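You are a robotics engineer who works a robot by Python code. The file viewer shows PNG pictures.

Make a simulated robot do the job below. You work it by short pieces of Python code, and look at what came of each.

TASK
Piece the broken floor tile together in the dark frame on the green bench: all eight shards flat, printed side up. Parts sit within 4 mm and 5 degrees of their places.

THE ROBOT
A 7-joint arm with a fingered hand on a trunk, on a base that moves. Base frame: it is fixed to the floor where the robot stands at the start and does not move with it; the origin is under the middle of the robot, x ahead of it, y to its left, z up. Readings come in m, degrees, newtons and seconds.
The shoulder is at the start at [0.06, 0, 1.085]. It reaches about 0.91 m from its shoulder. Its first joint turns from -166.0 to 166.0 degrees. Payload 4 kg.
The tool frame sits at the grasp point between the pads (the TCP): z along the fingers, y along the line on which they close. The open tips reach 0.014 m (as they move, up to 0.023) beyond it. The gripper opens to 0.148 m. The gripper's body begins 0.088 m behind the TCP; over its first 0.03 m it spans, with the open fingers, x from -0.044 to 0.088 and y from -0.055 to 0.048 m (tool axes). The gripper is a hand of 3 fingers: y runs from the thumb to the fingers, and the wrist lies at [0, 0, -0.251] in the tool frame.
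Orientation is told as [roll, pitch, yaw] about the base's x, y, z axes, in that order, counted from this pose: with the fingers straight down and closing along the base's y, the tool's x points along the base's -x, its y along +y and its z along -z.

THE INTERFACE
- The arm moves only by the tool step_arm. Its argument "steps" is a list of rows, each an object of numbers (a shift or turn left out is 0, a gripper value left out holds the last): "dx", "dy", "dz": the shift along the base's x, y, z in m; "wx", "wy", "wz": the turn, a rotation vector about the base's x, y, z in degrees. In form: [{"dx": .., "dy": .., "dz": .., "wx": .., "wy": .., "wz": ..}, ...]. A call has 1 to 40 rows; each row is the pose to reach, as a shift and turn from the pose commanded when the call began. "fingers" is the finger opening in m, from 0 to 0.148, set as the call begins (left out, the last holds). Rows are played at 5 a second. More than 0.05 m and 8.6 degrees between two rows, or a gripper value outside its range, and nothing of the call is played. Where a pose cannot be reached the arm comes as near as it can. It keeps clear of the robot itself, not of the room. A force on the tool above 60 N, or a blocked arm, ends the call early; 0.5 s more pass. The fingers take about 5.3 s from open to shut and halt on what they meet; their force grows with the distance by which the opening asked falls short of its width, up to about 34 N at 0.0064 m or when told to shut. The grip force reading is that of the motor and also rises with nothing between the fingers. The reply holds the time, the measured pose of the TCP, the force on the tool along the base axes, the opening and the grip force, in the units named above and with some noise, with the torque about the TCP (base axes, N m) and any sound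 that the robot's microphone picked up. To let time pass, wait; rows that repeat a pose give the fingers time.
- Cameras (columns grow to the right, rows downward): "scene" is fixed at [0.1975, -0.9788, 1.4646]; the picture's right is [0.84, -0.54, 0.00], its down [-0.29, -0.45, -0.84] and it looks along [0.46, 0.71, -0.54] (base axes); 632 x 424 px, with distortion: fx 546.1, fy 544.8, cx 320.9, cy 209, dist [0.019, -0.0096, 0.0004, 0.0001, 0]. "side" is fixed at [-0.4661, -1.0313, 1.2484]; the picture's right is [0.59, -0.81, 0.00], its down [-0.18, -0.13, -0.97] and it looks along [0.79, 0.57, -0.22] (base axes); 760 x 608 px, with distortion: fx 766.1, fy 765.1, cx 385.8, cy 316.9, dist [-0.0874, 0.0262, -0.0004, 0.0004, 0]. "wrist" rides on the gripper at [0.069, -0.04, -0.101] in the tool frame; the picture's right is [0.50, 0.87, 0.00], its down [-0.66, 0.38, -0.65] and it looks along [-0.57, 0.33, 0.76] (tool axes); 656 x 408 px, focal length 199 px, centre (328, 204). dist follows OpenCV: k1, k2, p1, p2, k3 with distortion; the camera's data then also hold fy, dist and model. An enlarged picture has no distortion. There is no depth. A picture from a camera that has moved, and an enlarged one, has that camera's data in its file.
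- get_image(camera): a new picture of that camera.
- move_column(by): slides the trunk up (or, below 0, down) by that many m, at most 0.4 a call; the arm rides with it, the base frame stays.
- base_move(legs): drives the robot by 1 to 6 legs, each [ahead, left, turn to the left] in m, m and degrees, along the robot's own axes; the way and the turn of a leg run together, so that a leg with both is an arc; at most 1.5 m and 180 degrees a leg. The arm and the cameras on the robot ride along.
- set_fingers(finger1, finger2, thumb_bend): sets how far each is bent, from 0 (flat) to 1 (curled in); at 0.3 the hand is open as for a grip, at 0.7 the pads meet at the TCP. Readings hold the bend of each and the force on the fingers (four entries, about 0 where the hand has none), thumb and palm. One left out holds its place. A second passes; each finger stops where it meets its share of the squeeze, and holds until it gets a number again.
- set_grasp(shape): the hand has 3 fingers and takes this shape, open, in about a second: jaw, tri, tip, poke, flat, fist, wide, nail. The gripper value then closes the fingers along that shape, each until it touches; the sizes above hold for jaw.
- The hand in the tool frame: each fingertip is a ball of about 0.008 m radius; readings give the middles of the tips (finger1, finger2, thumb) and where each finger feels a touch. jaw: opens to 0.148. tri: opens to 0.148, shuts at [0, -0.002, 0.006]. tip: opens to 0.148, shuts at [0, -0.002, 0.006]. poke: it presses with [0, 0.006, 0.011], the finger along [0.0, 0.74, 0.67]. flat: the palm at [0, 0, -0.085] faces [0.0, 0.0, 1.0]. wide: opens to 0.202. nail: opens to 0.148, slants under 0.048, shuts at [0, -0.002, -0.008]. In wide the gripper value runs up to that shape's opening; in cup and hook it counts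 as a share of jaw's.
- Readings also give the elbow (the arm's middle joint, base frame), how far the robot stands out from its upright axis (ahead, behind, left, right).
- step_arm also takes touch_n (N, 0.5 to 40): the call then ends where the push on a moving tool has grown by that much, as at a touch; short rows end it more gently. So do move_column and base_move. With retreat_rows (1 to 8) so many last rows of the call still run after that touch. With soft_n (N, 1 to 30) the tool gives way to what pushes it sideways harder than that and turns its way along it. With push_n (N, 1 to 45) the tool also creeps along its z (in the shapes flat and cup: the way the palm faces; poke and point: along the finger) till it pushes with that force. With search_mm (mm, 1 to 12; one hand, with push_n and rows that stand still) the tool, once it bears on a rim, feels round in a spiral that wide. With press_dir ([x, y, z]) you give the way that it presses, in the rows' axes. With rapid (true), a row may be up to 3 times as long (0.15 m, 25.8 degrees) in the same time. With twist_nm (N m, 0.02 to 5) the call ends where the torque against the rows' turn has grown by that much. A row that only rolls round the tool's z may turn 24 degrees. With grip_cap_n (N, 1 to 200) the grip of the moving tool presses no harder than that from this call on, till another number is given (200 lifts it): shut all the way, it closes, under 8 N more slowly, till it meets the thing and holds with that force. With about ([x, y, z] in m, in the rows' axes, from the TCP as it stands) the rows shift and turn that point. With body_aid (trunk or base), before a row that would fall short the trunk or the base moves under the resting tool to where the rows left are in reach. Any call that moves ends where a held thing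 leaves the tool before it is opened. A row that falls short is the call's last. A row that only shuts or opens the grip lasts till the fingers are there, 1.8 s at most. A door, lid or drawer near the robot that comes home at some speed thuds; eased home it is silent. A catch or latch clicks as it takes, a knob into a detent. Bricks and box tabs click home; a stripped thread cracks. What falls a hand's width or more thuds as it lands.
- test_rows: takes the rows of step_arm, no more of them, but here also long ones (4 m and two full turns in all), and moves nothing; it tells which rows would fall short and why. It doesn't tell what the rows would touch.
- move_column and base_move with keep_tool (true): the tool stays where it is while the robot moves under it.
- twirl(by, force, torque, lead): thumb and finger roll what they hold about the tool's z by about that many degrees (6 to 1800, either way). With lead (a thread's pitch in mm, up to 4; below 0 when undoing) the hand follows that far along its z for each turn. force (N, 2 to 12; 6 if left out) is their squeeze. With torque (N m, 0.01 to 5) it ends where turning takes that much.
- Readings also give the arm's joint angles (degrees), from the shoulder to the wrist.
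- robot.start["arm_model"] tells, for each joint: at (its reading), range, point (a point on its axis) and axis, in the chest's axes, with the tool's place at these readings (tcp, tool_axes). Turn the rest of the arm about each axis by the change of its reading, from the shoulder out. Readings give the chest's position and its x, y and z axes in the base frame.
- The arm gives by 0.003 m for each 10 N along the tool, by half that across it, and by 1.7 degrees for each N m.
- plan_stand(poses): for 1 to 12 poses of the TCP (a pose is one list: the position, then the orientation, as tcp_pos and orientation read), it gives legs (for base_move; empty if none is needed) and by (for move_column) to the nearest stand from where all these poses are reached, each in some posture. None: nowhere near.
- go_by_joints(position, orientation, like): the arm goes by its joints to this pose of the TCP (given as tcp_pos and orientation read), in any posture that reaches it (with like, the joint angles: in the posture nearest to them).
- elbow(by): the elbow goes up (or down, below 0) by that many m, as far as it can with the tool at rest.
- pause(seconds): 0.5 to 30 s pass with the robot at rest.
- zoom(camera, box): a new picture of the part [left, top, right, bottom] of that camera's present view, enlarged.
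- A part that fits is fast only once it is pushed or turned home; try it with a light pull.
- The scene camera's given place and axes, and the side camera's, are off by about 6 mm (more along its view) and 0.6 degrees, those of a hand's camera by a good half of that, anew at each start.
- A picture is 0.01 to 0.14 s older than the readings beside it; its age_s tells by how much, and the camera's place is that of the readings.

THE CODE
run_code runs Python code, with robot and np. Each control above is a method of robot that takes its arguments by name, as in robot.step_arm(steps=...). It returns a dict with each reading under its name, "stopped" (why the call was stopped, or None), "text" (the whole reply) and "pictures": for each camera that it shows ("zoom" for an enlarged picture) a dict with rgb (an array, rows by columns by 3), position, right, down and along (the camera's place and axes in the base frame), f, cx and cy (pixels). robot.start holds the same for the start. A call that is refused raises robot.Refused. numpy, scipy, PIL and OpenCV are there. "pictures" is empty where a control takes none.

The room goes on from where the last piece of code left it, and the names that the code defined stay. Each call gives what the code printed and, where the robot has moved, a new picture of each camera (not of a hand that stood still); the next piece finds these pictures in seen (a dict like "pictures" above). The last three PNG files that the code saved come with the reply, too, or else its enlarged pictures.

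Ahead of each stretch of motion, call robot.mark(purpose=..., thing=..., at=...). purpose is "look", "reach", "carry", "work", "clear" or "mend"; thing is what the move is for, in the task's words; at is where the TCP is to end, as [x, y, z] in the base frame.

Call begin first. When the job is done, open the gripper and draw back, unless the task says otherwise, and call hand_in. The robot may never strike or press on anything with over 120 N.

Request:
begin()

```text
The code runs in /workdir/runs/start0.
t: 0.0
tcp_pos: [0.1702, -0.2759, 1.0915]
orientation: [0.0, -0.1, 0.1]
contact_force: [-0.3, 0.2, 0.2]
wrist_torque: [0.0, -0.01, 0.0]
finger_gap: 0.148
gripper_force: 0.1
shape: jaw
bend: [0.3, 0.3, 0.3]
finger forces: [0.0, 0.1, 0.0, 0.0, 0.0, 0.0]
fingertips: [[0.0711, 0.041, 0.0057], [-0.0707, 0.041, 0.0061], [-0.0002, -0.0823, 0.0062]]
joint angles: [-2.2, -20.6, -56.7, 120.0, -18.0, 72.6, -137.2]
elbow: [-0.0389, -0.0316, 1.4093]
trunk travel left (down, up): [-0.52, 0.07]
robot x, y, heading: [0.0011, -0.0001, 0.1]
stands out: [0.261, 0.285, 0.318, 0.367]
chest position: [-0.0002, -0.0002, 1.0833]
chest axes: [[1.0, 0.0, 0.0001], [0.0, 1.0, 0.0], [-0.0001, 0.0, 1.0]]
at 0 s; pictures: scene, wrist, side
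```

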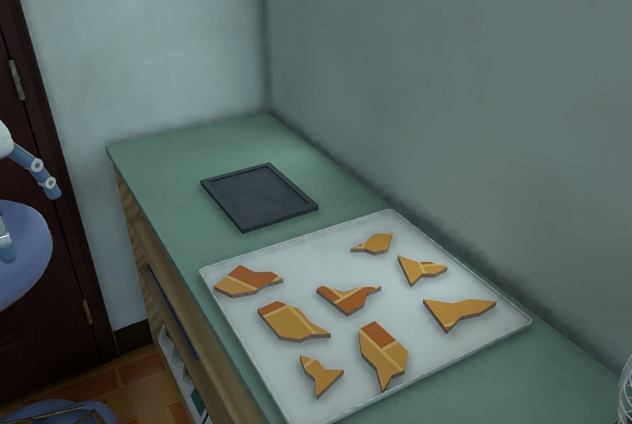

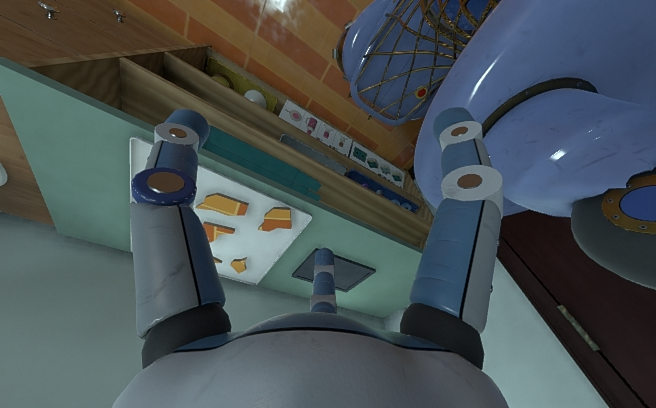

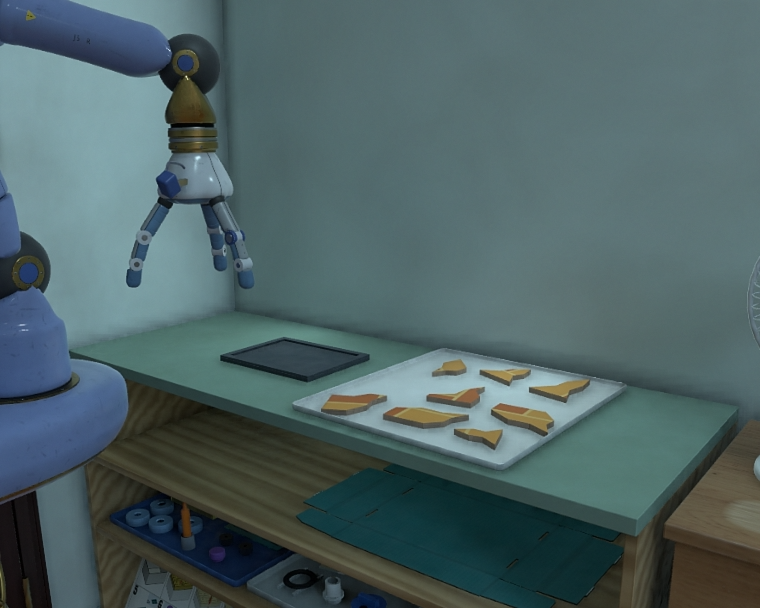

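```python
import numpy as np, cv2, pickle, os
from PIL import Image
print(robot.start.keys())
for k,v in robot.start['pictures'].items():
    print(k,{a:b for a,b in v.items() if a!='rgb'})
print(robot.start['arm_model'])
z1=robot.zoom(camera='scene',box=[190,195,540,424])
print(z1['text'])
print({a:b for a,b in z1['pictures']['zoom'].items() if a!='rgb'}, z1['pictures']['zoom']['rgb'].shape)
z2=robot.zoom(camera='side',box=[280,335,640,480])
print({a:b for a,b in z2['pictures']['zoom'].items() if a!='rgb'}, z2['pictures']['zoom']['rgb'].shape)
z3=robot.zoom(camera='scene',box=[190,150,330,245])
```

```text
dict_keys(['stopped', 'text', 't', 'tcp_pos', 'orientation', 'contact_force', 'wrist_torque', 'finger_gap', 'gripper_force', 'shape', 'bend', 'finger forces', 'fingertips', 'joint angles', 'elbow', 'trunk travel left (down, up)', 'robot x, y, heading', 'stands out', 'chest position', 'chest axes', 'pictures', 'arm_model'])
scene {'position': array([ 0.1975, -0.9788,  1.4646]), 'right': array([ 0.8402, -0.5423,  0.    ]), 'down': array([-0.2904, -0.45  , -0.8445]), 'along': array([ 0.458 ,  0.7095, -0.5356]), 'f': 546.1, 'cx': 320.9, 'cy': 209.0, 'fy': 544.8, 'dist': array([ 0.019 , -0.0096,  0.0004,  0.0001,  0.    ]), 'model': 'radial', 'age_s': 0.066}
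wrist {'position': array([ 0.1007, -0.3175,  1.1928]), 'right': array([-4.997e-01,  8.662e-01,  2.000e-04]), 'down': array([0.6545, 0.3774, 0.6552]), 'along': array([ 0.5674,  0.3275, -0.7554]), 'f': 198.7, 'cx': 328.0, 'cy': 204.0, 'age_s': 0.033}
side {'position': array([-0.4661, -1.0313,  1.2484]), 'right': array([ 0.5871, -0.8095,  0.    ]), 'down': array([-0.1798, -0.1304, -0.975 ]), 'along': array([ 0.7893,  0.5724, -0.2221]), 'f': 766.1, 'cx': 385.8, 'cy': 316.9, 'fy': 765.1, 'dist': array([-0.0874,  0.0262, -0.0004,  0.0004,  0.    ]), 'model': 'radial', 'age_s': 0.057}
{'at': [-2.2, -20.64, -56.68, 119.95, -17.98, 72.58, -137.16], 'range': [[-164.0, 164.0], [-84.0, 118.0], [-147.0, 147.0], [2.0, 147.0], [-164.0, 164.0], [-115.0, 115.0], [-172.0, 172.0]], 'point': [[0.0601, 0.0, -0.1617], [0.0601, 0.0, 0.0002], [0.0245, -0.0014, 0.0947], [-0.0386, -0.0343, 0.3223], [0.0274, -0.122, 0.3244], [0.1701, -0.2759, 0.2585], [0.17, -0.2759, 0.1885]], 'axis': [[-0.0001, 0.0, -1.0], [-0.0384, 0.9993, 0.0], [-0.3522, -0.0136, 0.9358], [0.7603, 0.5789, 0.2945], [0.6487, -0.6996, -0.2995], [0.7333, 0.68, -0.0001], [-0.0001, 0.0, -1.0]], 'slides': [False, False, False, False, False, False, False], 'tcp': [0.17, -0.2759, 0.0079], 'tool_axes': [[-1.0, 0.0, 0.0001], [0.0, 1.0, 0.0], [-0.0001, 0.0, -1.0]]}
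1.81 times; it has an f, cx and cy of its own
{'position': array([ 0.1975, -0.9788,  1.4646]), 'right': array([ 0.8402, -0.5423,  0.    ]), 'down': array([-0.2904, -0.45  , -0.8445]), 'along': array([ 0.458 ,  0.7095, -0.5356]), 'f': 988.1, 'cx': 236.5, 'cy': 31.7, 'age_s': 0.066} (421, 632, 3)
{'position': array([-0.4661, -1.0313,  1.2484]), 'right': array([ 0.5871, -0.8095,  0.    ]), 'down': array([-0.1798, -0.1304, -0.975 ]), 'along': array([ 0.7893,  0.5724, -0.2221]), 'f': 1599.5, 'cx': 222.1, 'cy': 111.4, 'age_s': 0.057} (607, 760, 3)
at 0 s; pictures: 002_zoom.png, 003_zoom.png, 004_zoom.png
```

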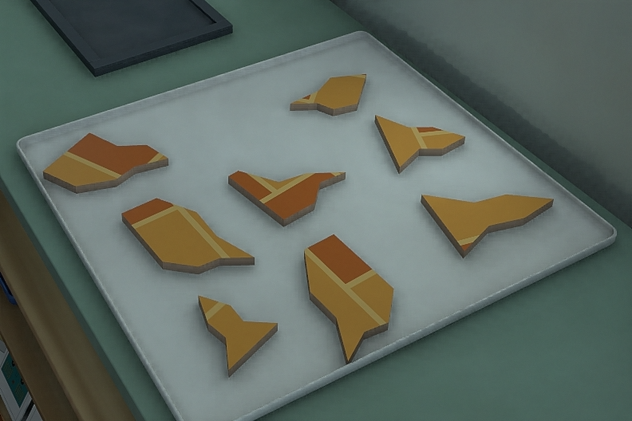

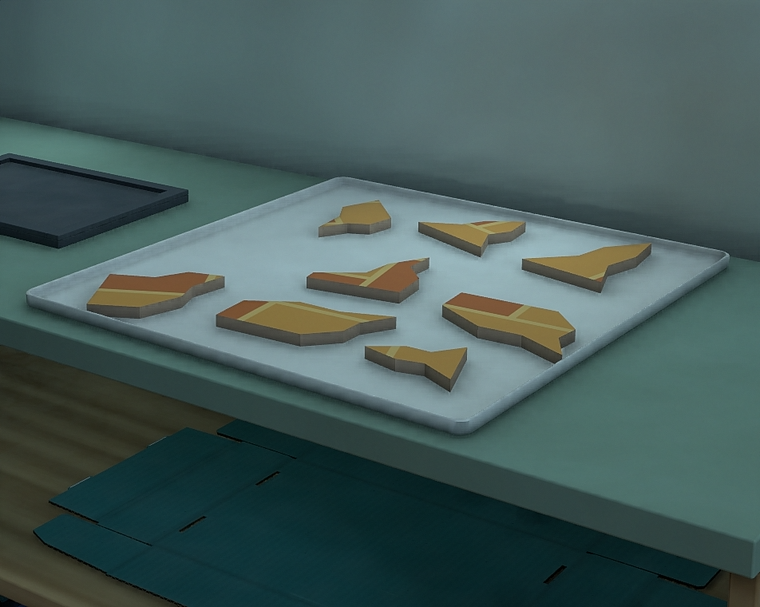

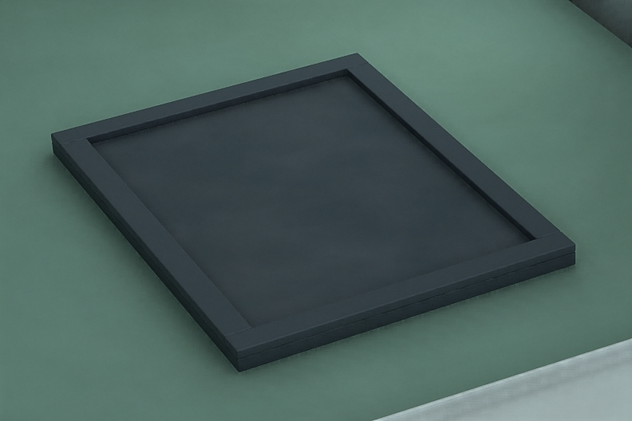

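```python
def zoomavg(cam,box,n=4):
    ims=[];p=None
    for i in range(n):
        p=robot.zoom(camera=cam,box=box)['pictures']['zoom']
        ims.append(p['rgb'].astype(np.float32))
    q=dict(p); q['rgb']=np.mean(ims,0); return q
def ray(c,uv):
    uv=np.atleast_2d(np.array(uv,float))
    fy=c.get('fy',c['f'])
    if 'dist' in c:
        K=np.array([[c['f'],0,c['cx']],[0,fy,c['cy']],[0,0,1]])
        n=cv2.undistortPoints(uv.reshape(-1,1,2),K,np.array(c['dist'])).reshape(-1,2)
    else:
        n=np.stack([(uv[:,0]-c['cx'])/c['f'],(uv[:,1]-c['cy'])/fy],1)
    return n[:,:1]*c['right']+n[:,1:]*c['down']+c['along']
def onz(c,uv,z):
    d=ray(c,uv); t=(z-c['position'][2])/d[:,2]
    return c['position']+d*t[:,None]
def proj(c,P):
    P=np.atleast_2d(np.array(P,float))-c['position']
    X=np.stack([P@c['right'],P@c['down'],P@c['along']],1)
    x=X[:,0]/X[:,2];y=X[:,1]/X[:,2]
    if 'dist' in c:
        k1,k2,p1,p2,k3=c['dist'];r2=x*x+y*y;s=1+k1*r2+k2*r2*r2+k3*r2**3
        x,y=x*s+2*p1*x*y+p2*(r2+2*x*x),y*s+p1*(r2+2*y*y)+2*p2*x*y
    return np.stack([x*c['f']+c['cx'],y*c.get('fy',c['f'])+c['cy']],1)
cen_sc={'A':(248,282),'B':(293,322),'C':(321,376),'D':(383,354),'E':(348,300),'F':(372,244),'G':(422,270),'H':(459,314)}
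cen_si={'A':(353,403),'B':(426,417),'C':(478,438),'D':(522,418),'E':(456,396),'F':(449,368),'G':(505,376),'H':(559,389)}
ZS={};ZD={}
for k,(u,v) in cen_sc.items():
    ZS[k]=zoomavg('scene',[u-60,v-40,u+60,v+40])
for k,(u,v) in cen_si.items():
    ZD[k]=zoomavg('side',[u-63,v-50,u+63,v+50])
ZS['fr']=zoomavg('scene',[190,150,330,245]);ZD['fr']=zoomavg('side',[212,295,378,425])
pickle.dump((ZS,ZD),open('z0.pkl','wb'))
def sv(im,name): Image.fromarray(np.clip(im,0,255).astype(np.uint8)).save(name)
print([ (ZS[k]['rgb'].shape,ZS[k]['f']) for k in ZS],[ (ZD[k]['rgb'].shape,ZD[k]['f']) for k in ZD])
sv(np.vstack([np.hstack([ZS[k]['rgb'] for k in r]) for r in ['AB','CD']])*1.4,'s1.png')
sv(np.vstack([np.hstack([ZS[k]['rgb'] for k in r]) for r in ['EF','GH']])*1.4,'s2.png')
```

```text
[((421, 632, 3), 2870.9), ((421, 632, 3), 2876.7), ((421, 632, 3), 2879.7), ((421, 632, 3), 2876.7), ((421, 632, 3), 2873.8), ((421, 632, 3), 2867.9), ((421, 632, 3), 2870.9), ((421, 632, 3), 2873.8), ((421, 632, 3), 2416.1)] [((607, 760, 3), 4602.6), ((607, 760, 3), 4599.4), ((607, 760, 3), 4580.4), ((607, 760, 3), 4558.9), ((607, 760, 3), 4596.2), ((607, 760, 3), 4602.6), ((607, 760, 3), 4577.5), ((607, 760, 3), 4540.4), ((607, 760, 3), 3482.3)]
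at 0 s; pictures: s1.png, s2.png
```

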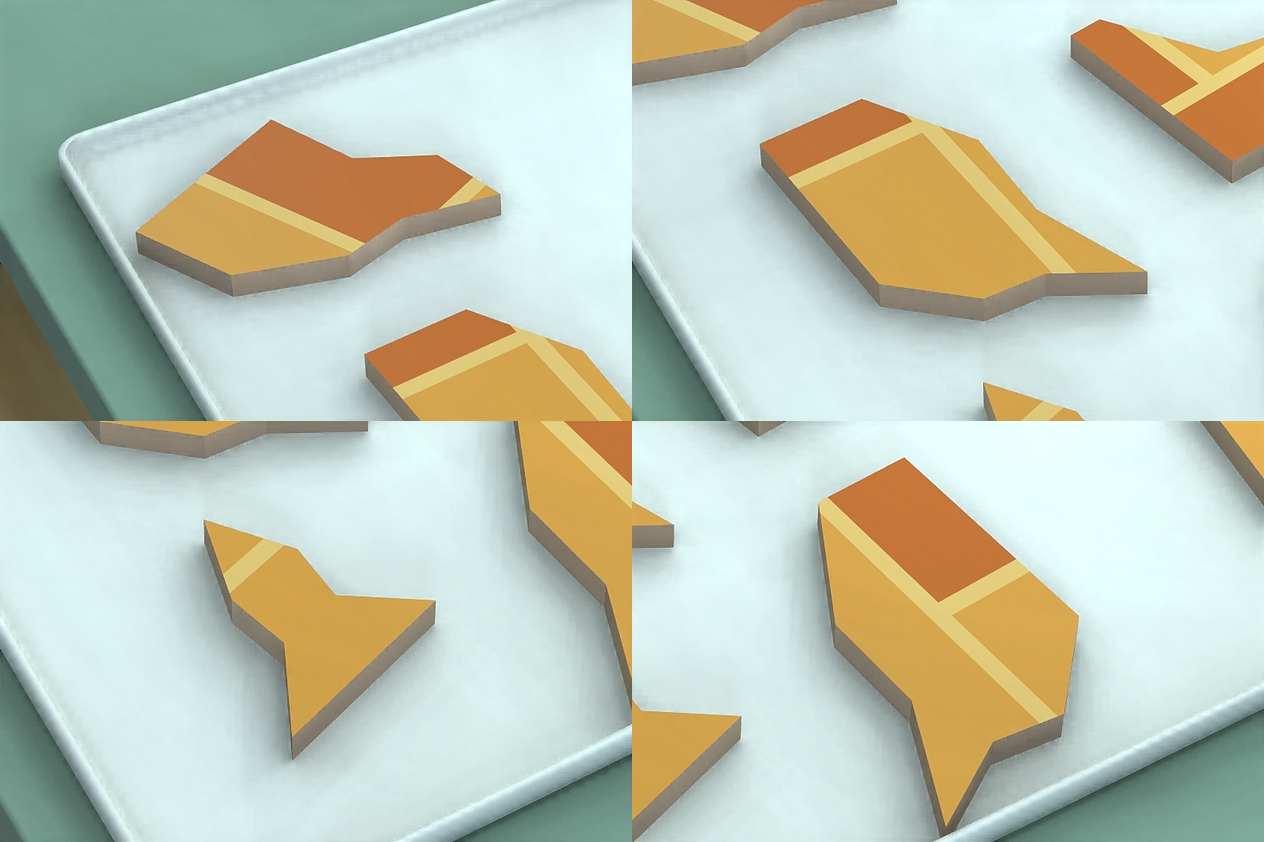

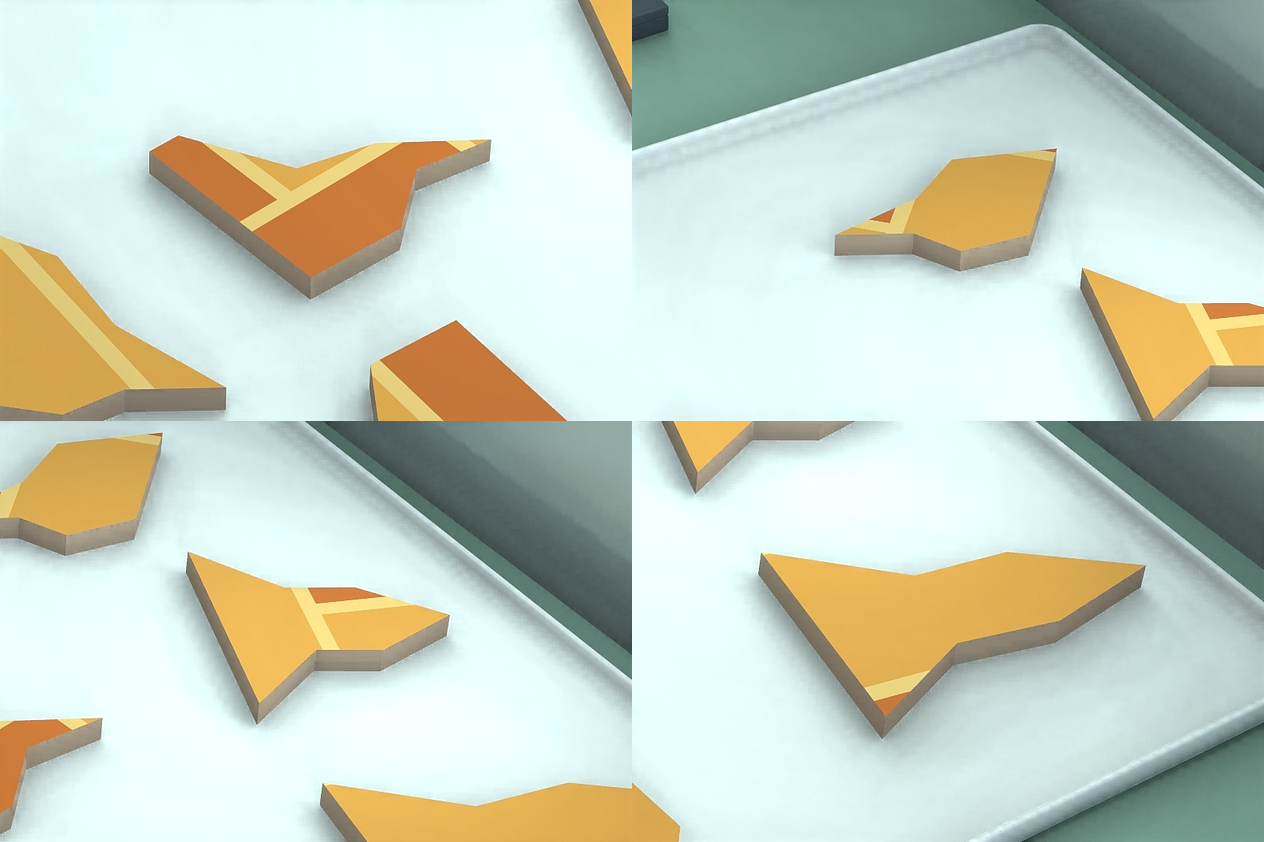

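```python
sv(np.vstack([np.hstack([ZD[k]['rgb'][150:450] for k in r]) for r in ['AB','CD','EF','GH']])*1.4,'s1.png')
sv(ZD['fr']['rgb']*2,'s2.png')
sv(cv2.resize(ZS['fr']['rgb'],None,fx=2,fy=2,interpolation=cv2.INTER_CUBIC)*2.2,'s3.png')
```

```text
at 0 s; pictures: s1.png, s2.png, s3.png
```

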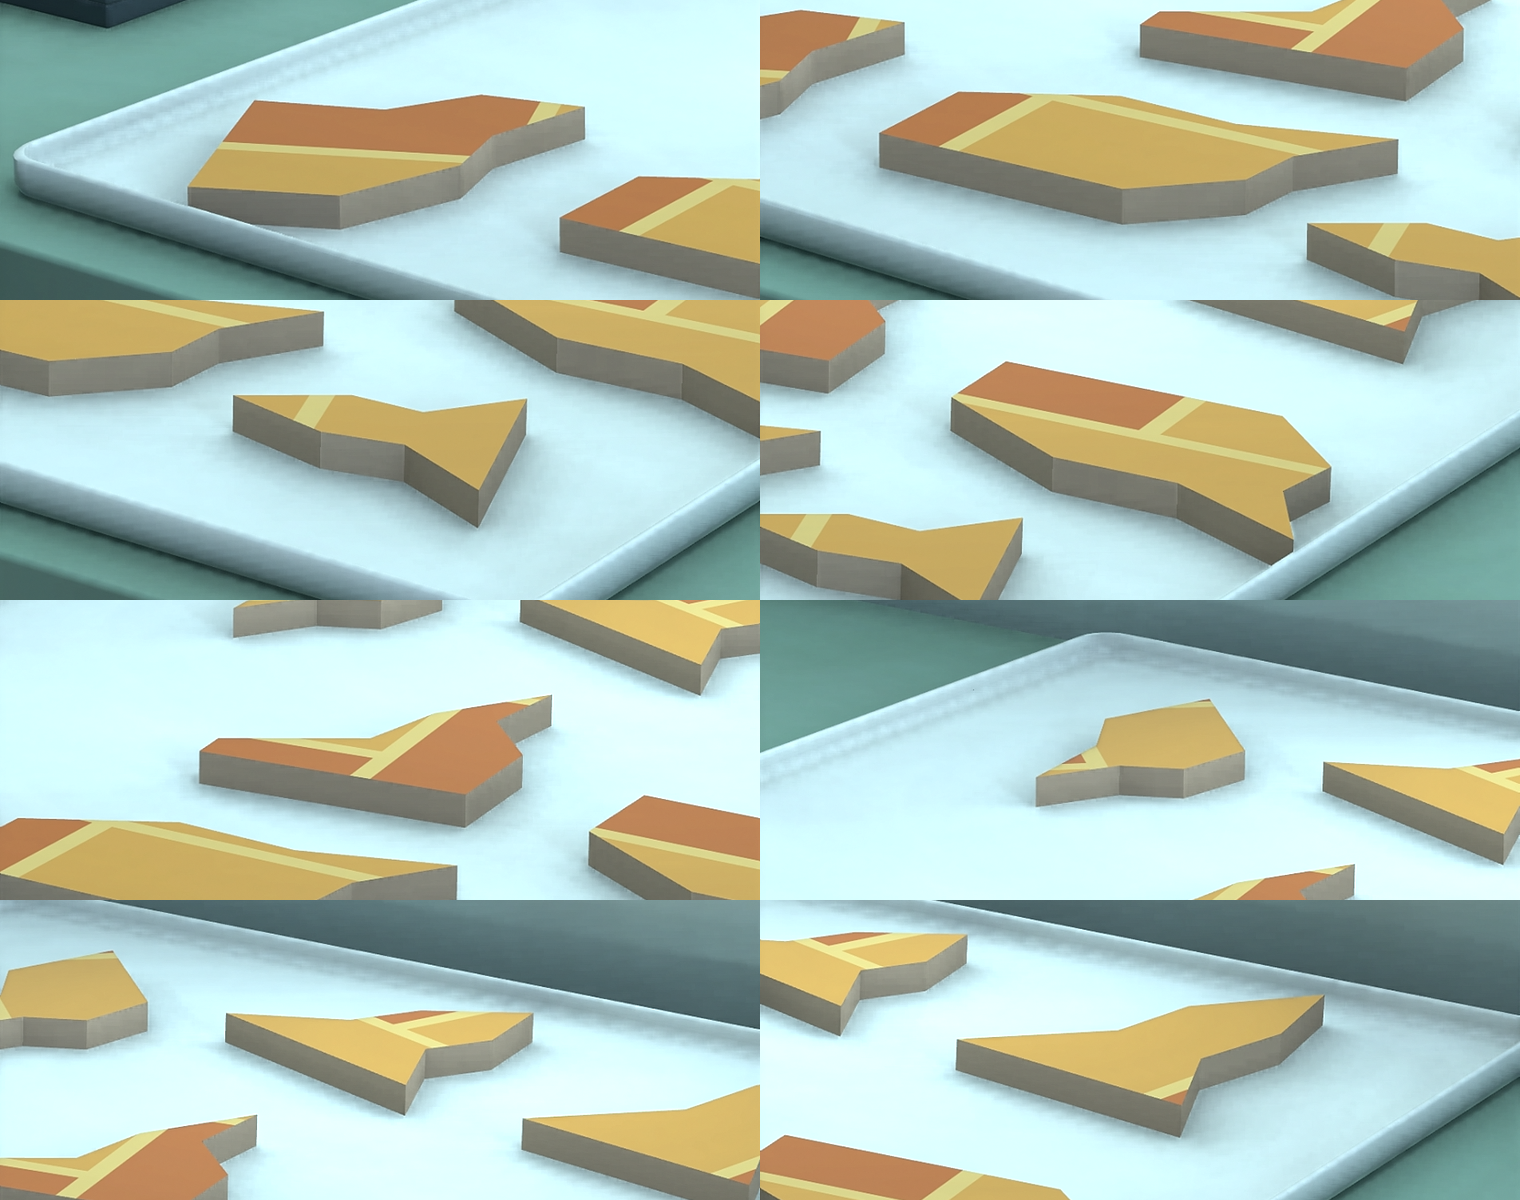

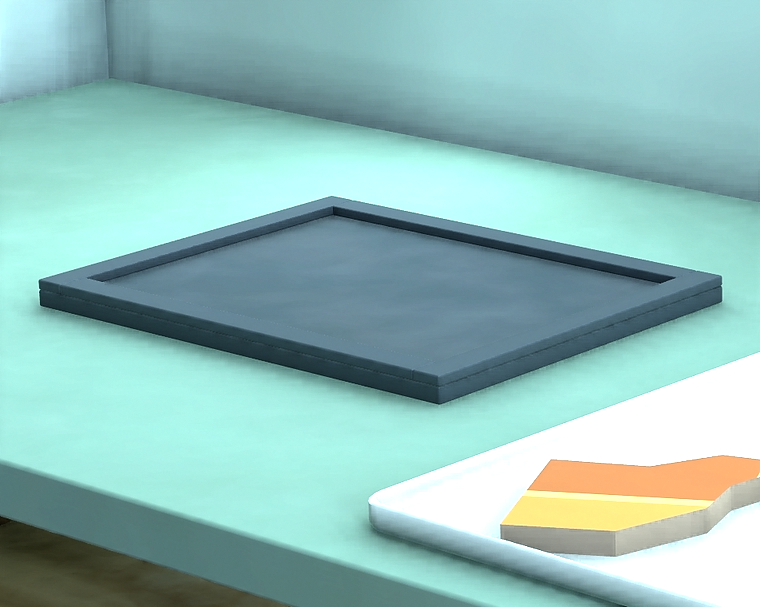

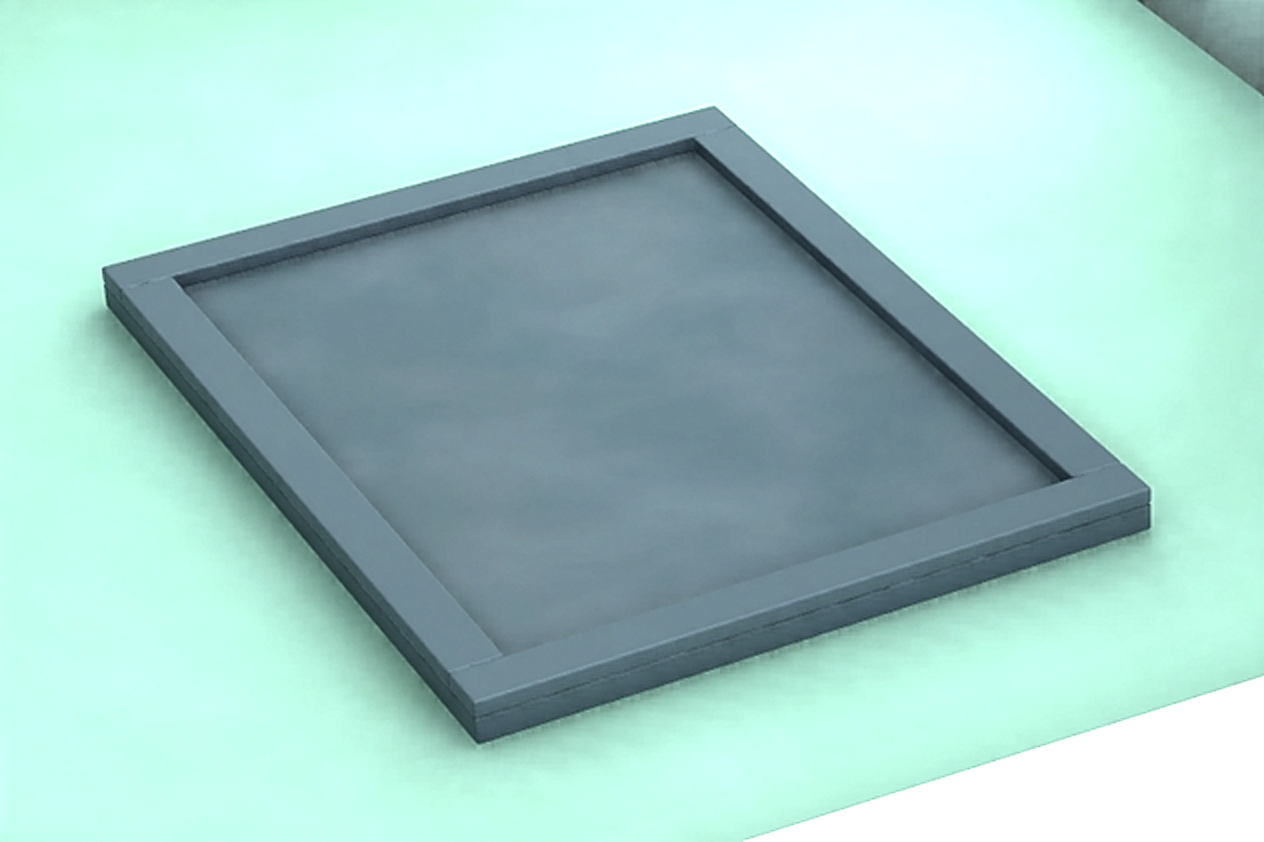

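```python
from scipy.ndimage import map_coordinates, gaussian_filter1d
from scipy.optimize import least_squares
from scipy.spatial.transform import Rotation as Rot
VS={'A':([(271,120),(353,158),(437,155),(501,194),(402,219),(349,256),(233,276),(136,233)],(0,0)),
'B':([(862,99),(979,140),(1037,209),(1147,271),(1045,274),(984,299),(880,284),(761,143)],(632,0)),
'C':([(204,520),(297,548),(335,595),(436,601),(292,737),(284,643),(231,599)],(0,421)),
'D':([(904,458),(1079,616),(1062,715),(992,742),(947,828),(911,699),(834,626),(819,502)],(632,421)),
'E':([(178,136),(297,168),(371,144),(491,140),(416,171),(401,230),(311,278),(149,152)],(0,0)),
'F':([(1057,149),(1030,236),(961,251),(913,234),(835,235),(916,198),(952,160)],(632,0)),
'G':([(188,552),(283,587),(357,587),(450,615),(381,650),(316,650),(258,703)],(0,421)),
'H':([(761,553),(917,575),(1007,552),(1146,566),(1058,621),(956,643),(883,716)],(632,421))}
VD={'A':([(254,101),(386,109),(481,95),(585,107),(497,134),(461,166),(339,196),(188,186)],(0,-150)),
'B':([(959,92),(1121,96),(1237,124),(1398,140),(1294,156),(1247,180),(1122,189),(879,133)],(760,-150)),
'C':([(233,396),(353,395),(423,412),(527,399),(479,490),(405,445),(321,433)],(0,150)),
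'D':([(1006,362),(1283,416),(1331,467),(1284,491),(1294,541),(1178,484),(1053,457),(951,397)],(760,150)),
'E':([(218,739),(363,738),(425,713),(552,695),(498,723),(522,754),(465,795),(199,751)],(0,450)),
'F':([(1210,699),(1245,751),(1184,769),(1120,766),(1036,776),(1098,745),(1106,718)],(760,450)),
'G':([(226,1013),(357,1020),(423,1011),(533,1013),(495,1040),(426,1049),(405,1085)],(0,750)),
'H':([(957,1039),(1121,1030),(1190,1007),(1325,995),(1282,1034),(1201,1059),(1182,1105)],(760,750))}
VS={k:np.array(v,float)-o for k,(v,o) in VS.items()};VD={k:np.array(v,float)-o for k,(v,o) in VD.items()}
def edgepts(img,a,b,w=4,m=0.15,n=None):
    a=np.array(a,float);b=np.array(b,float);L=np.linalg.norm(b-a);t=(b-a)/L;nn=np.array([-t[1],t[0]])
    ss=np.linspace(m,1-m,n or max(6,int(L*(1-2*m)/2)));os_=np.arange(-w,w+.01,.25);out=[]
    for s in ss:
        p=a+(b-a)*s;Q=p+os_[:,None]*nn
        pr=np.stack([np.mean([map_coordinates(img[...,c],[(Q+t*d)[:,1],(Q+t*d)[:,0]],order=1,mode='nearest') for d in(-1,0,1)],0) for c in range(img.shape[2])],1)
        g=np.linalg.norm(gaussian_filter1d(pr,3,axis=0,order=1,mode='nearest'),axis=1)
        i=np.argmax(g)
        if 0<i<len(g)-1:
            d=(g[i-1]-g[i+1])/(2*(g[i-1]-2*g[i]+g[i+1])-1e-12)
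            out.append(p+(os_[i]+.25*d)*nn)
    return np.array(out)
def fitline(P):
    vx,vy,x0,y0=cv2.fitLine(P.astype(np.float32),cv2.DIST_HUBER,0.4,0.001,0.001).ravel()
    n=np.array([-vy,vx]);return np.array([n[0],n[1],-n@[x0,y0]])
def refine(img,V,w=4):
    Ls=[fitline(edgepts(img,V[i],V[(i+1)%len(V)],w)) for i in range(len(V))]
    o=[]
    for i in range(len(V)):
        x=np.cross(Ls[i-1],Ls[i]);o.append(x[:2]/x[2])
    return np.array(o)
RS={k:refine(ZS[k]['rgb'],VS[k],3) for k in VS};RD={k:refine(ZD[k]['rgb'],VD[k],3) for k in VD}
for k in VS: print(k,np.linalg.norm(RS[k]-VS[k],axis=1).round(1),np.linalg.norm(RD[k]-VD[k],axis=1).round(1))
def tri(cs,uvs):
    A=np.zeros((3,3));b=np.zeros(3);ds=[]
    for c,uv in zip(cs,uvs):
        d=ray(c,uv)[0];d/=np.linalg.norm(d);M=np.eye(3)-np.outer(d,d);A+=M;b+=M@c['position'];ds.append(M)
    X=np.linalg.solve(A,b);return X,max(np.linalg.norm(M@(X-c['position'])) for M,c in zip(ds,cs))
np.set_printoptions(suppress=True,linewidth=160,precision=4)
for k in VS:
    T=[tri([ZS[k],ZD[k]],[RS[k][i],RD[k][i]]) for i in range(len(VS[k]))]
    print(k,np.mean([t[0] for t in T],0),np.array([t[0][2] for t in T]),np.mean([t[1] for t in T]).round(4))
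FS_o=(np.array([(103,268),(714,106),(1151,489),(476,703)])+.5)/2-.5;FS_i=(np.array([(172,277),(695,138),(1073,477),(503,655)])+.5)/2-.5
FD_o=np.array([(39,279),(332,196),(722,276),(440,377)],float)
for i in range(4): print(tri([ZS['fr'],ZD['fr']],[FS_o[i],FD_o[i]]))
```

```text
A [1.1 0.6 0.6 1.2 1.4 1.8 2.8 2.2] [1.3 1.6 1.  0.8 4.7 2.  0.9 0.9]
B [1.  0.7 1.  0.2 0.8 1.2 1.6 1.8] [1.3 1.  2.5 1.3 1.3 2.  0.5 0.7]
C [1.4 0.5 0.5 1.3 0.5 0.7 0.4] [1.3 1.6 0.3 1.1 0.7 1.  2.1]
D [1.3 0.6 2.7 1.  2.1 0.9 2.3 1.2] [1.2 1.1 0.9 1.4 2.2 1.4 0.8 0.6]
E [1.1 0.8 3.6 1.3 2.  2.3 1.2 0.9] [1.4 6.7 6.7 1.1 2.5 0.6 1.1 0.5]
F [1.2 1.7 0.9 1.3 0.5 1.1 1.1] [1.2 0.9 0.9 1.5 1.3 2.2 1.4]
G [1.3 0.7 2.3 0.8 1.9 0.7 0.8] [0.9 8.  2.6 0.5 3.4 1.1 0.5]
H [1.4 2.8 0.9 1.3 1.8 1.1 2.3] [0.9 3.  2.3 1.  1.8 1.  1. ]
A [ 0.5116 -0.2589  0.8186] [0.8181 0.8186 0.8193 0.8197 0.8193 0.8187 0.818  0.8174] 0.0004
B [ 0.5219 -0.3991  0.8202] [0.8196 0.8204 0.8207 0.8214 0.8208 0.8204 0.8197 0.8189] 0.0013
C [ 0.4976 -0.5065  0.8209] [0.8204 0.8209 0.8211 0.8217 0.8207 0.8208 0.8205] 0.0022
D [ 0.5955 -0.5373  0.8229] [0.823  0.8237 0.8234 0.8232 0.8227 0.8228 0.8224 0.8224] 0.0021
E [ 0.6391 -0.3904  0.8221] [0.821  0.822  0.8221 0.8231 0.8227 0.8227 0.8221 0.821 ] 0.0009
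F [ 0.7636 -0.2926  0.823 ] [0.8238 0.8236 0.8231 0.8228 0.822  0.8227 0.823 ] 0.0002
G [ 0.7924 -0.4075  0.825 ] [0.8241 0.8248 0.8253 0.826  0.8255 0.825  0.8245] 0.0006
H [ 0.7728 -0.5281  0.8259] [0.8246 0.8257 0.8262 0.8273 0.8264 0.8257 0.8251] 0.0016
(array([0.579 , 0.1547, 0.814 ]), np.float64(0.0016170017583724073))
(array([0.7638, 0.145 , 0.8164]), np.float64(0.0019184036030469918))
(array([ 0.7545, -0.1057,  0.819 ]), np.float64(0.00102991362629745))
(array([ 0.5709, -0.0968,  0.8161]), np.float64(0.00029127445831748835))
at 0 s; pictures: none, as the robot has not moved
```

```python
def ortho(c,z,x0,x1,y0,y1,s):
    # picture: right = +x, up = +y
    xs=np.arange(x0,x1,s);ys=np.arange(y1,y0,-s);X,Y=np.meshgrid(xs,ys)
    uv=proj(c,np.stack([X.ravel(),Y.ravel(),np.full(X.size,z)],1)).astype(np.float32)
    return cv2.remap(c['rgb'].astype(np.float32),uv[:,0].reshape(X.shape),uv[:,1].reshape(X.shape),cv2.INTER_LINEAR)
zt=0.822
PW={k:onz(ZS[k],RS[k],zt)[:,:2] for k in RS}
x0,x1,y0,y1,s=0.42,0.88,-0.63,-0.19,0.0004
can=None
for k in PW:
    o=ortho(ZS[k],zt,x0,x1,y0,y1,s)*1.4
    if can is None: can=np.full(o.shape,255,np.float32)
    m=np.zeros(o.shape[:2],np.uint8);pp=np.stack([(PW[k][:,0]-x0)/s,(y1-PW[k][:,1])/s],1)
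    cv2.fillPoly(m,[pp.round().astype(np.int32)],1);can[m>0]=o[m>0]
can=np.clip(can,0,255).astype(np.uint8)
for k in PW:
    pp=np.stack([(PW[k][:,0]-x0)/s,(y1-PW[k][:,1])/s],1)
    for i,p in enumerate(pp): cv2.putText(can,k+str(i),tuple(p.astype(int)),0,.5,(0,0,200),1)
    P=PW[k];E=np.roll(P,-1,0)-P;a=np.degrees(np.arctan2(E[:,1],E[:,0]));ia=180+((a-np.roll(a,1)+180)%360-180)
    print(k,'len',(np.linalg.norm(E,axis=1)*1000).round(1),'ang',ia.round(0),'area',cv2.contourArea((P*1000).astype(np.float32)))
sv(can,'s1.png')
for F in (FS_o,FS_i):
    Q=onz(ZS['fr'],F,0.818)[:,:2];print(Q,np.linalg.norm(np.roll(Q,-1,0)-Q,axis=1))
```

```text
A len [38.7 29.8 31.8 35.5 25.5 39.5 42.2 72.8] ang [ 87. 219. 134.  64. 208. 145. 133.  90.] area 5383.743751181522
B len [44.  36.9 43.8 31.3 21.4 32.7 75.1 38.2] ang [119. 148. 201.  40. 208. 140. 135.  90.] area 5392.754357328173
C len [29.8 20.3 28.6 62.2 32.1 21.5 31.4] ang [ 51. 145. 233.  53.  45. 220. 152.] area 1831.553439762909
D len [81.2 37.7 23.7 33.6 44.8 35.  50.1 34.3] ang [ 90. 131. 129. 216.  36. 208. 148. 122.] area 5804.41370017454
E len [43.3 30.  40.  31.1 29.9 38.2 80.7 13. ] ang [117. 228. 158.  27. 226. 141.  93.  90.] area 3518.5907350191846
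F len [59.1 28.7 20.3 29.3 40.4 29.7 42.5] ang [ 64. 127. 127. 215.  34. 202. 131.] area 2895.296999491751
G len [39.  25.8 35.1 33.7 23.7 37.6 87.4] ang [ 47. 214. 153.  63. 144. 230.  49.] area 3165.143622114323
H len [50.  34.8 44.9 43.6 36.7 43.6 80. ] ang [ 57. 212. 152.  45. 159. 212.  61.] area 4143.35332601238
[[ 0.5764  0.1447]
 [ 0.7617  0.1387]
 [ 0.7551 -0.106 ]
 [ 0.5698 -0.0999]] [0.1854 0.2447 0.1854 0.2447]
[[ 0.5903  0.1298]
 [ 0.7477  0.1241]
 [ 0.7415 -0.0904]
 [ 0.5841 -0.085 ]] [0.1576 0.2147 0.1575 0.2149]
at 0 s; pictures: s1.png
```

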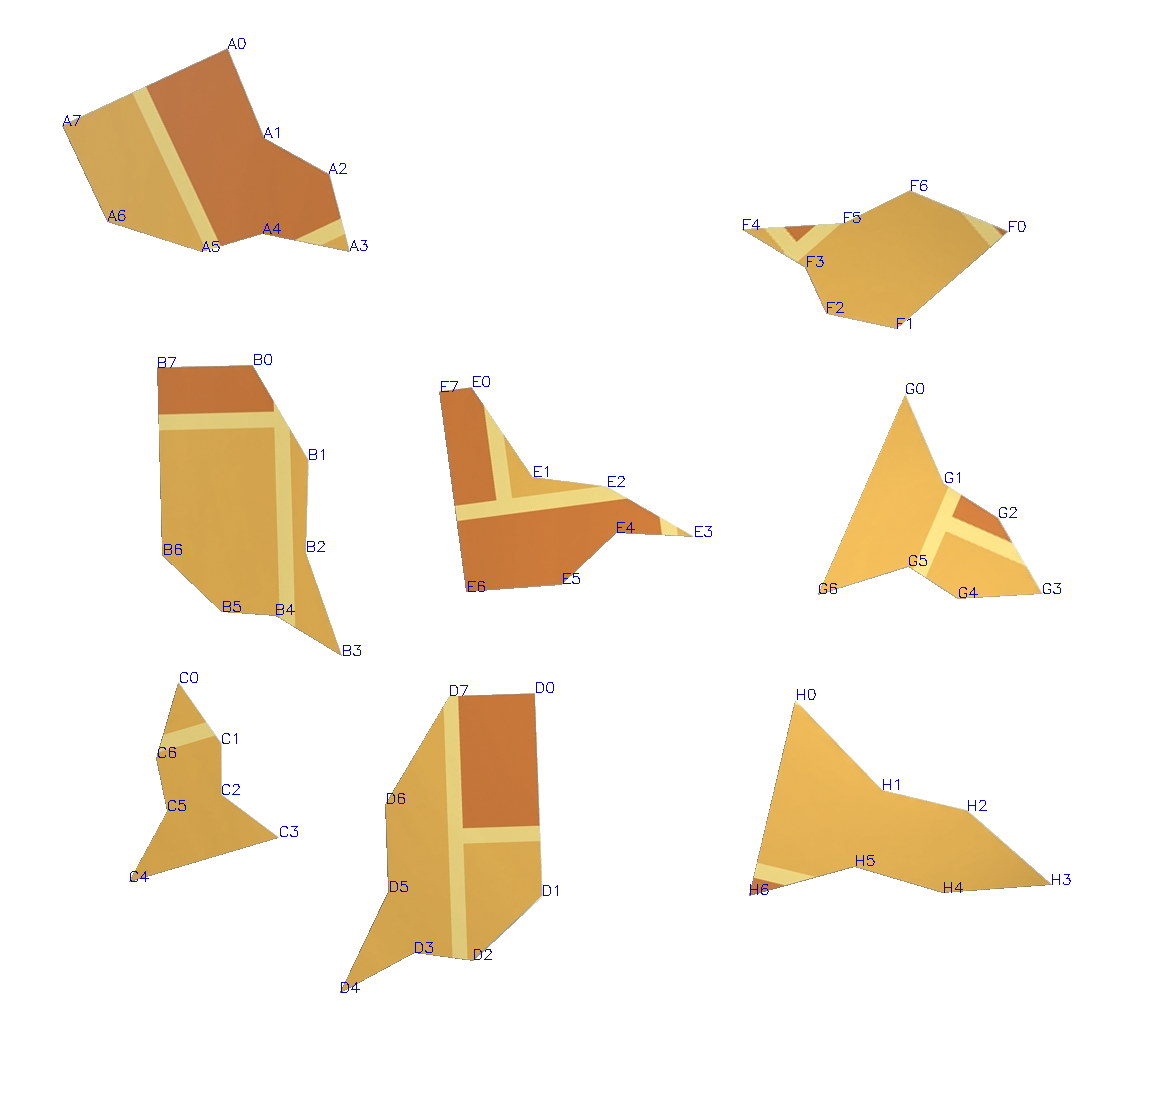

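```python
tip={'A':3,'B':3,'C':0,'D':4,'E':3,'F':4,'G':3,'H':3}
chain='AGDHBCFE'
zf=zoomavg('side',[115,185,265,305]);sv(zf['rgb']*1.6,'s1.png')
zw=zoomavg('wrist',[180,170,385,298]);sv(zw['rgb']*1.6,'s2.png')
print({a:b for a,b in zw.items() if a!='rgb'})
sc=robot.start['pictures']['scene'];sd=robot.start['pictures']['side']
print(onz(sc,[(106,146),(268,112),(268,423)],0.808),onz(sd,[(637,519),(738,405),(236,311),(72,351)],0.808))
```

```text
{'position': array([ 0.1007, -0.3175,  1.1928]), 'right': array([-0.4997,  0.8662,  0.0002]), 'down': array([0.6545, 0.3774, 0.6552]), 'along': array([ 0.5674,  0.3275, -0.7554]), 'f': 633.2, 'cx': 473.0, 'cy': 108.4, 'age_s': 0.033}
[[ 0.4399  0.4812  0.808 ]
 [ 0.9274  0.4562  0.808 ]
 [ 0.397  -0.5348  0.808 ]] [[ 0.3866 -0.7873  0.808 ]
 [ 0.8988 -0.7985  0.808 ]
 [ 0.9203  0.4716  0.808 ]
 [ 0.422   0.4624  0.808 ]]
at 0 s; pictures: s1.png, s2.png
```

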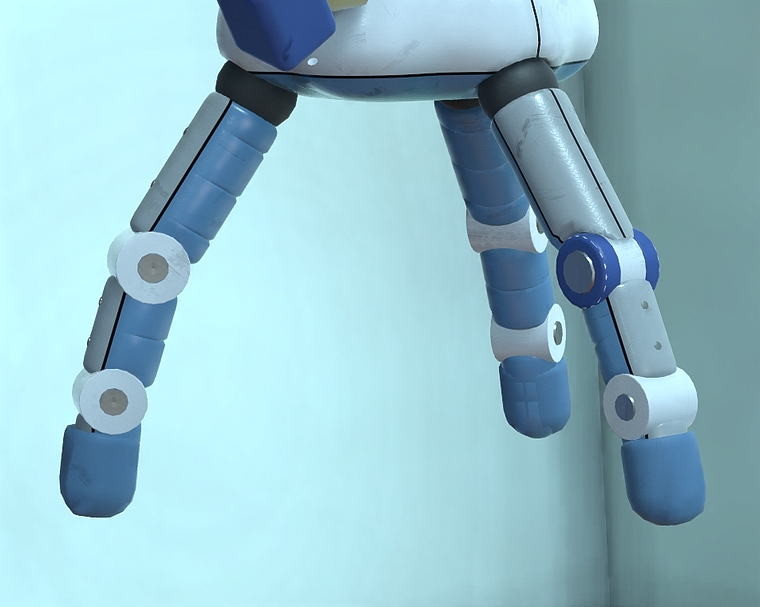

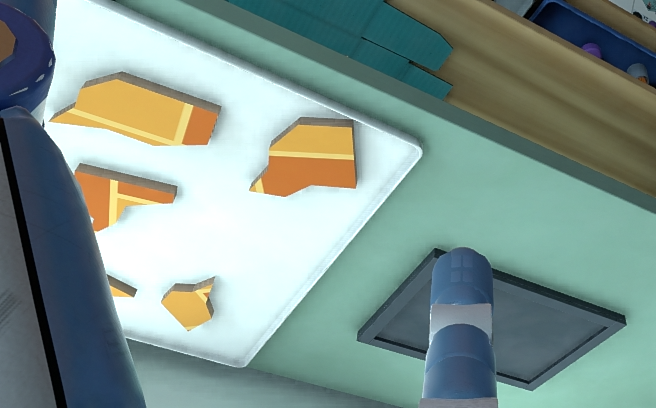

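```python
R0=np.diag([-1.,1,-1])
def Rtool(o): return Rot.from_euler('xyz',o,degrees=True).as_matrix()@R0
def tipsW(r): return np.array(r['tcp_pos'])+np.array(r['fingertips'])@Rtool(r['orientation']).T
print(tipsW(robot.start)); print(proj(zf,tipsW(robot.start)),proj(sc,tipsW(robot.start)))
zw1=zoomavg('wrist',[192,180,302,248]);zw2=zoomavg('wrist',[280,235,390,303]);zw3=zoomavg('wrist',[195,215,305,283])
zs1=zoomavg('scene',[0,140,105,210]);zs2=zoomavg('scene',[0,205,105,275])
sv(np.vstack([np.hstack([zw1['rgb'],zw2['rgb']]),np.hstack([zw3['rgb'],zw3['rgb']*0])])*1.5,'s1.png')
sv(np.hstack([zs1['rgb'],zs2['rgb']])*1.8,'s2.png')
print(proj(zs1,tipsW(robot.start)),proj(zs2,tipsW(robot.start)))
r=robot.get_image(camera='wrist');print(r.keys(),r['text'],{a:b for a,b in r['pictures']['wrist'].items() if a!='rgb'})
```

```text
[[ 0.099  -0.235   1.0857]
 [ 0.2408 -0.2348  1.0855]
 [ 0.1706 -0.3582  1.0853]]
[[ 94.349  474.7071]
 [529.3231 403.2394]
 [656.8283 486.4979]] [[-68.978  220.2293]
 [ 52.8725 189.1898]
 [  8.511  251.4783]]
[[-406.2249  481.9654]
 [ 317.6694  295.8484]
 [  53.8877  670.0015]] [[-405.6306   90.9884]
 [ 317.4273  -94.9136]
 [  53.9503  278.8072]]
dict_keys(['stopped', 'text', 'taken', 'pictures']) taken {'position': array([ 0.1007, -0.3175,  1.1928]), 'right': array([-0.4997,  0.8662,  0.0002]), 'down': array([0.6545, 0.3774, 0.6552]), 'along': array([ 0.5674,  0.3275, -0.7554]), 'f': 198.7, 'cx': 328.0, 'cy': 204.0, 'age_s': 0.033}
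at 0 s; pictures: s1.png, s2.png
```

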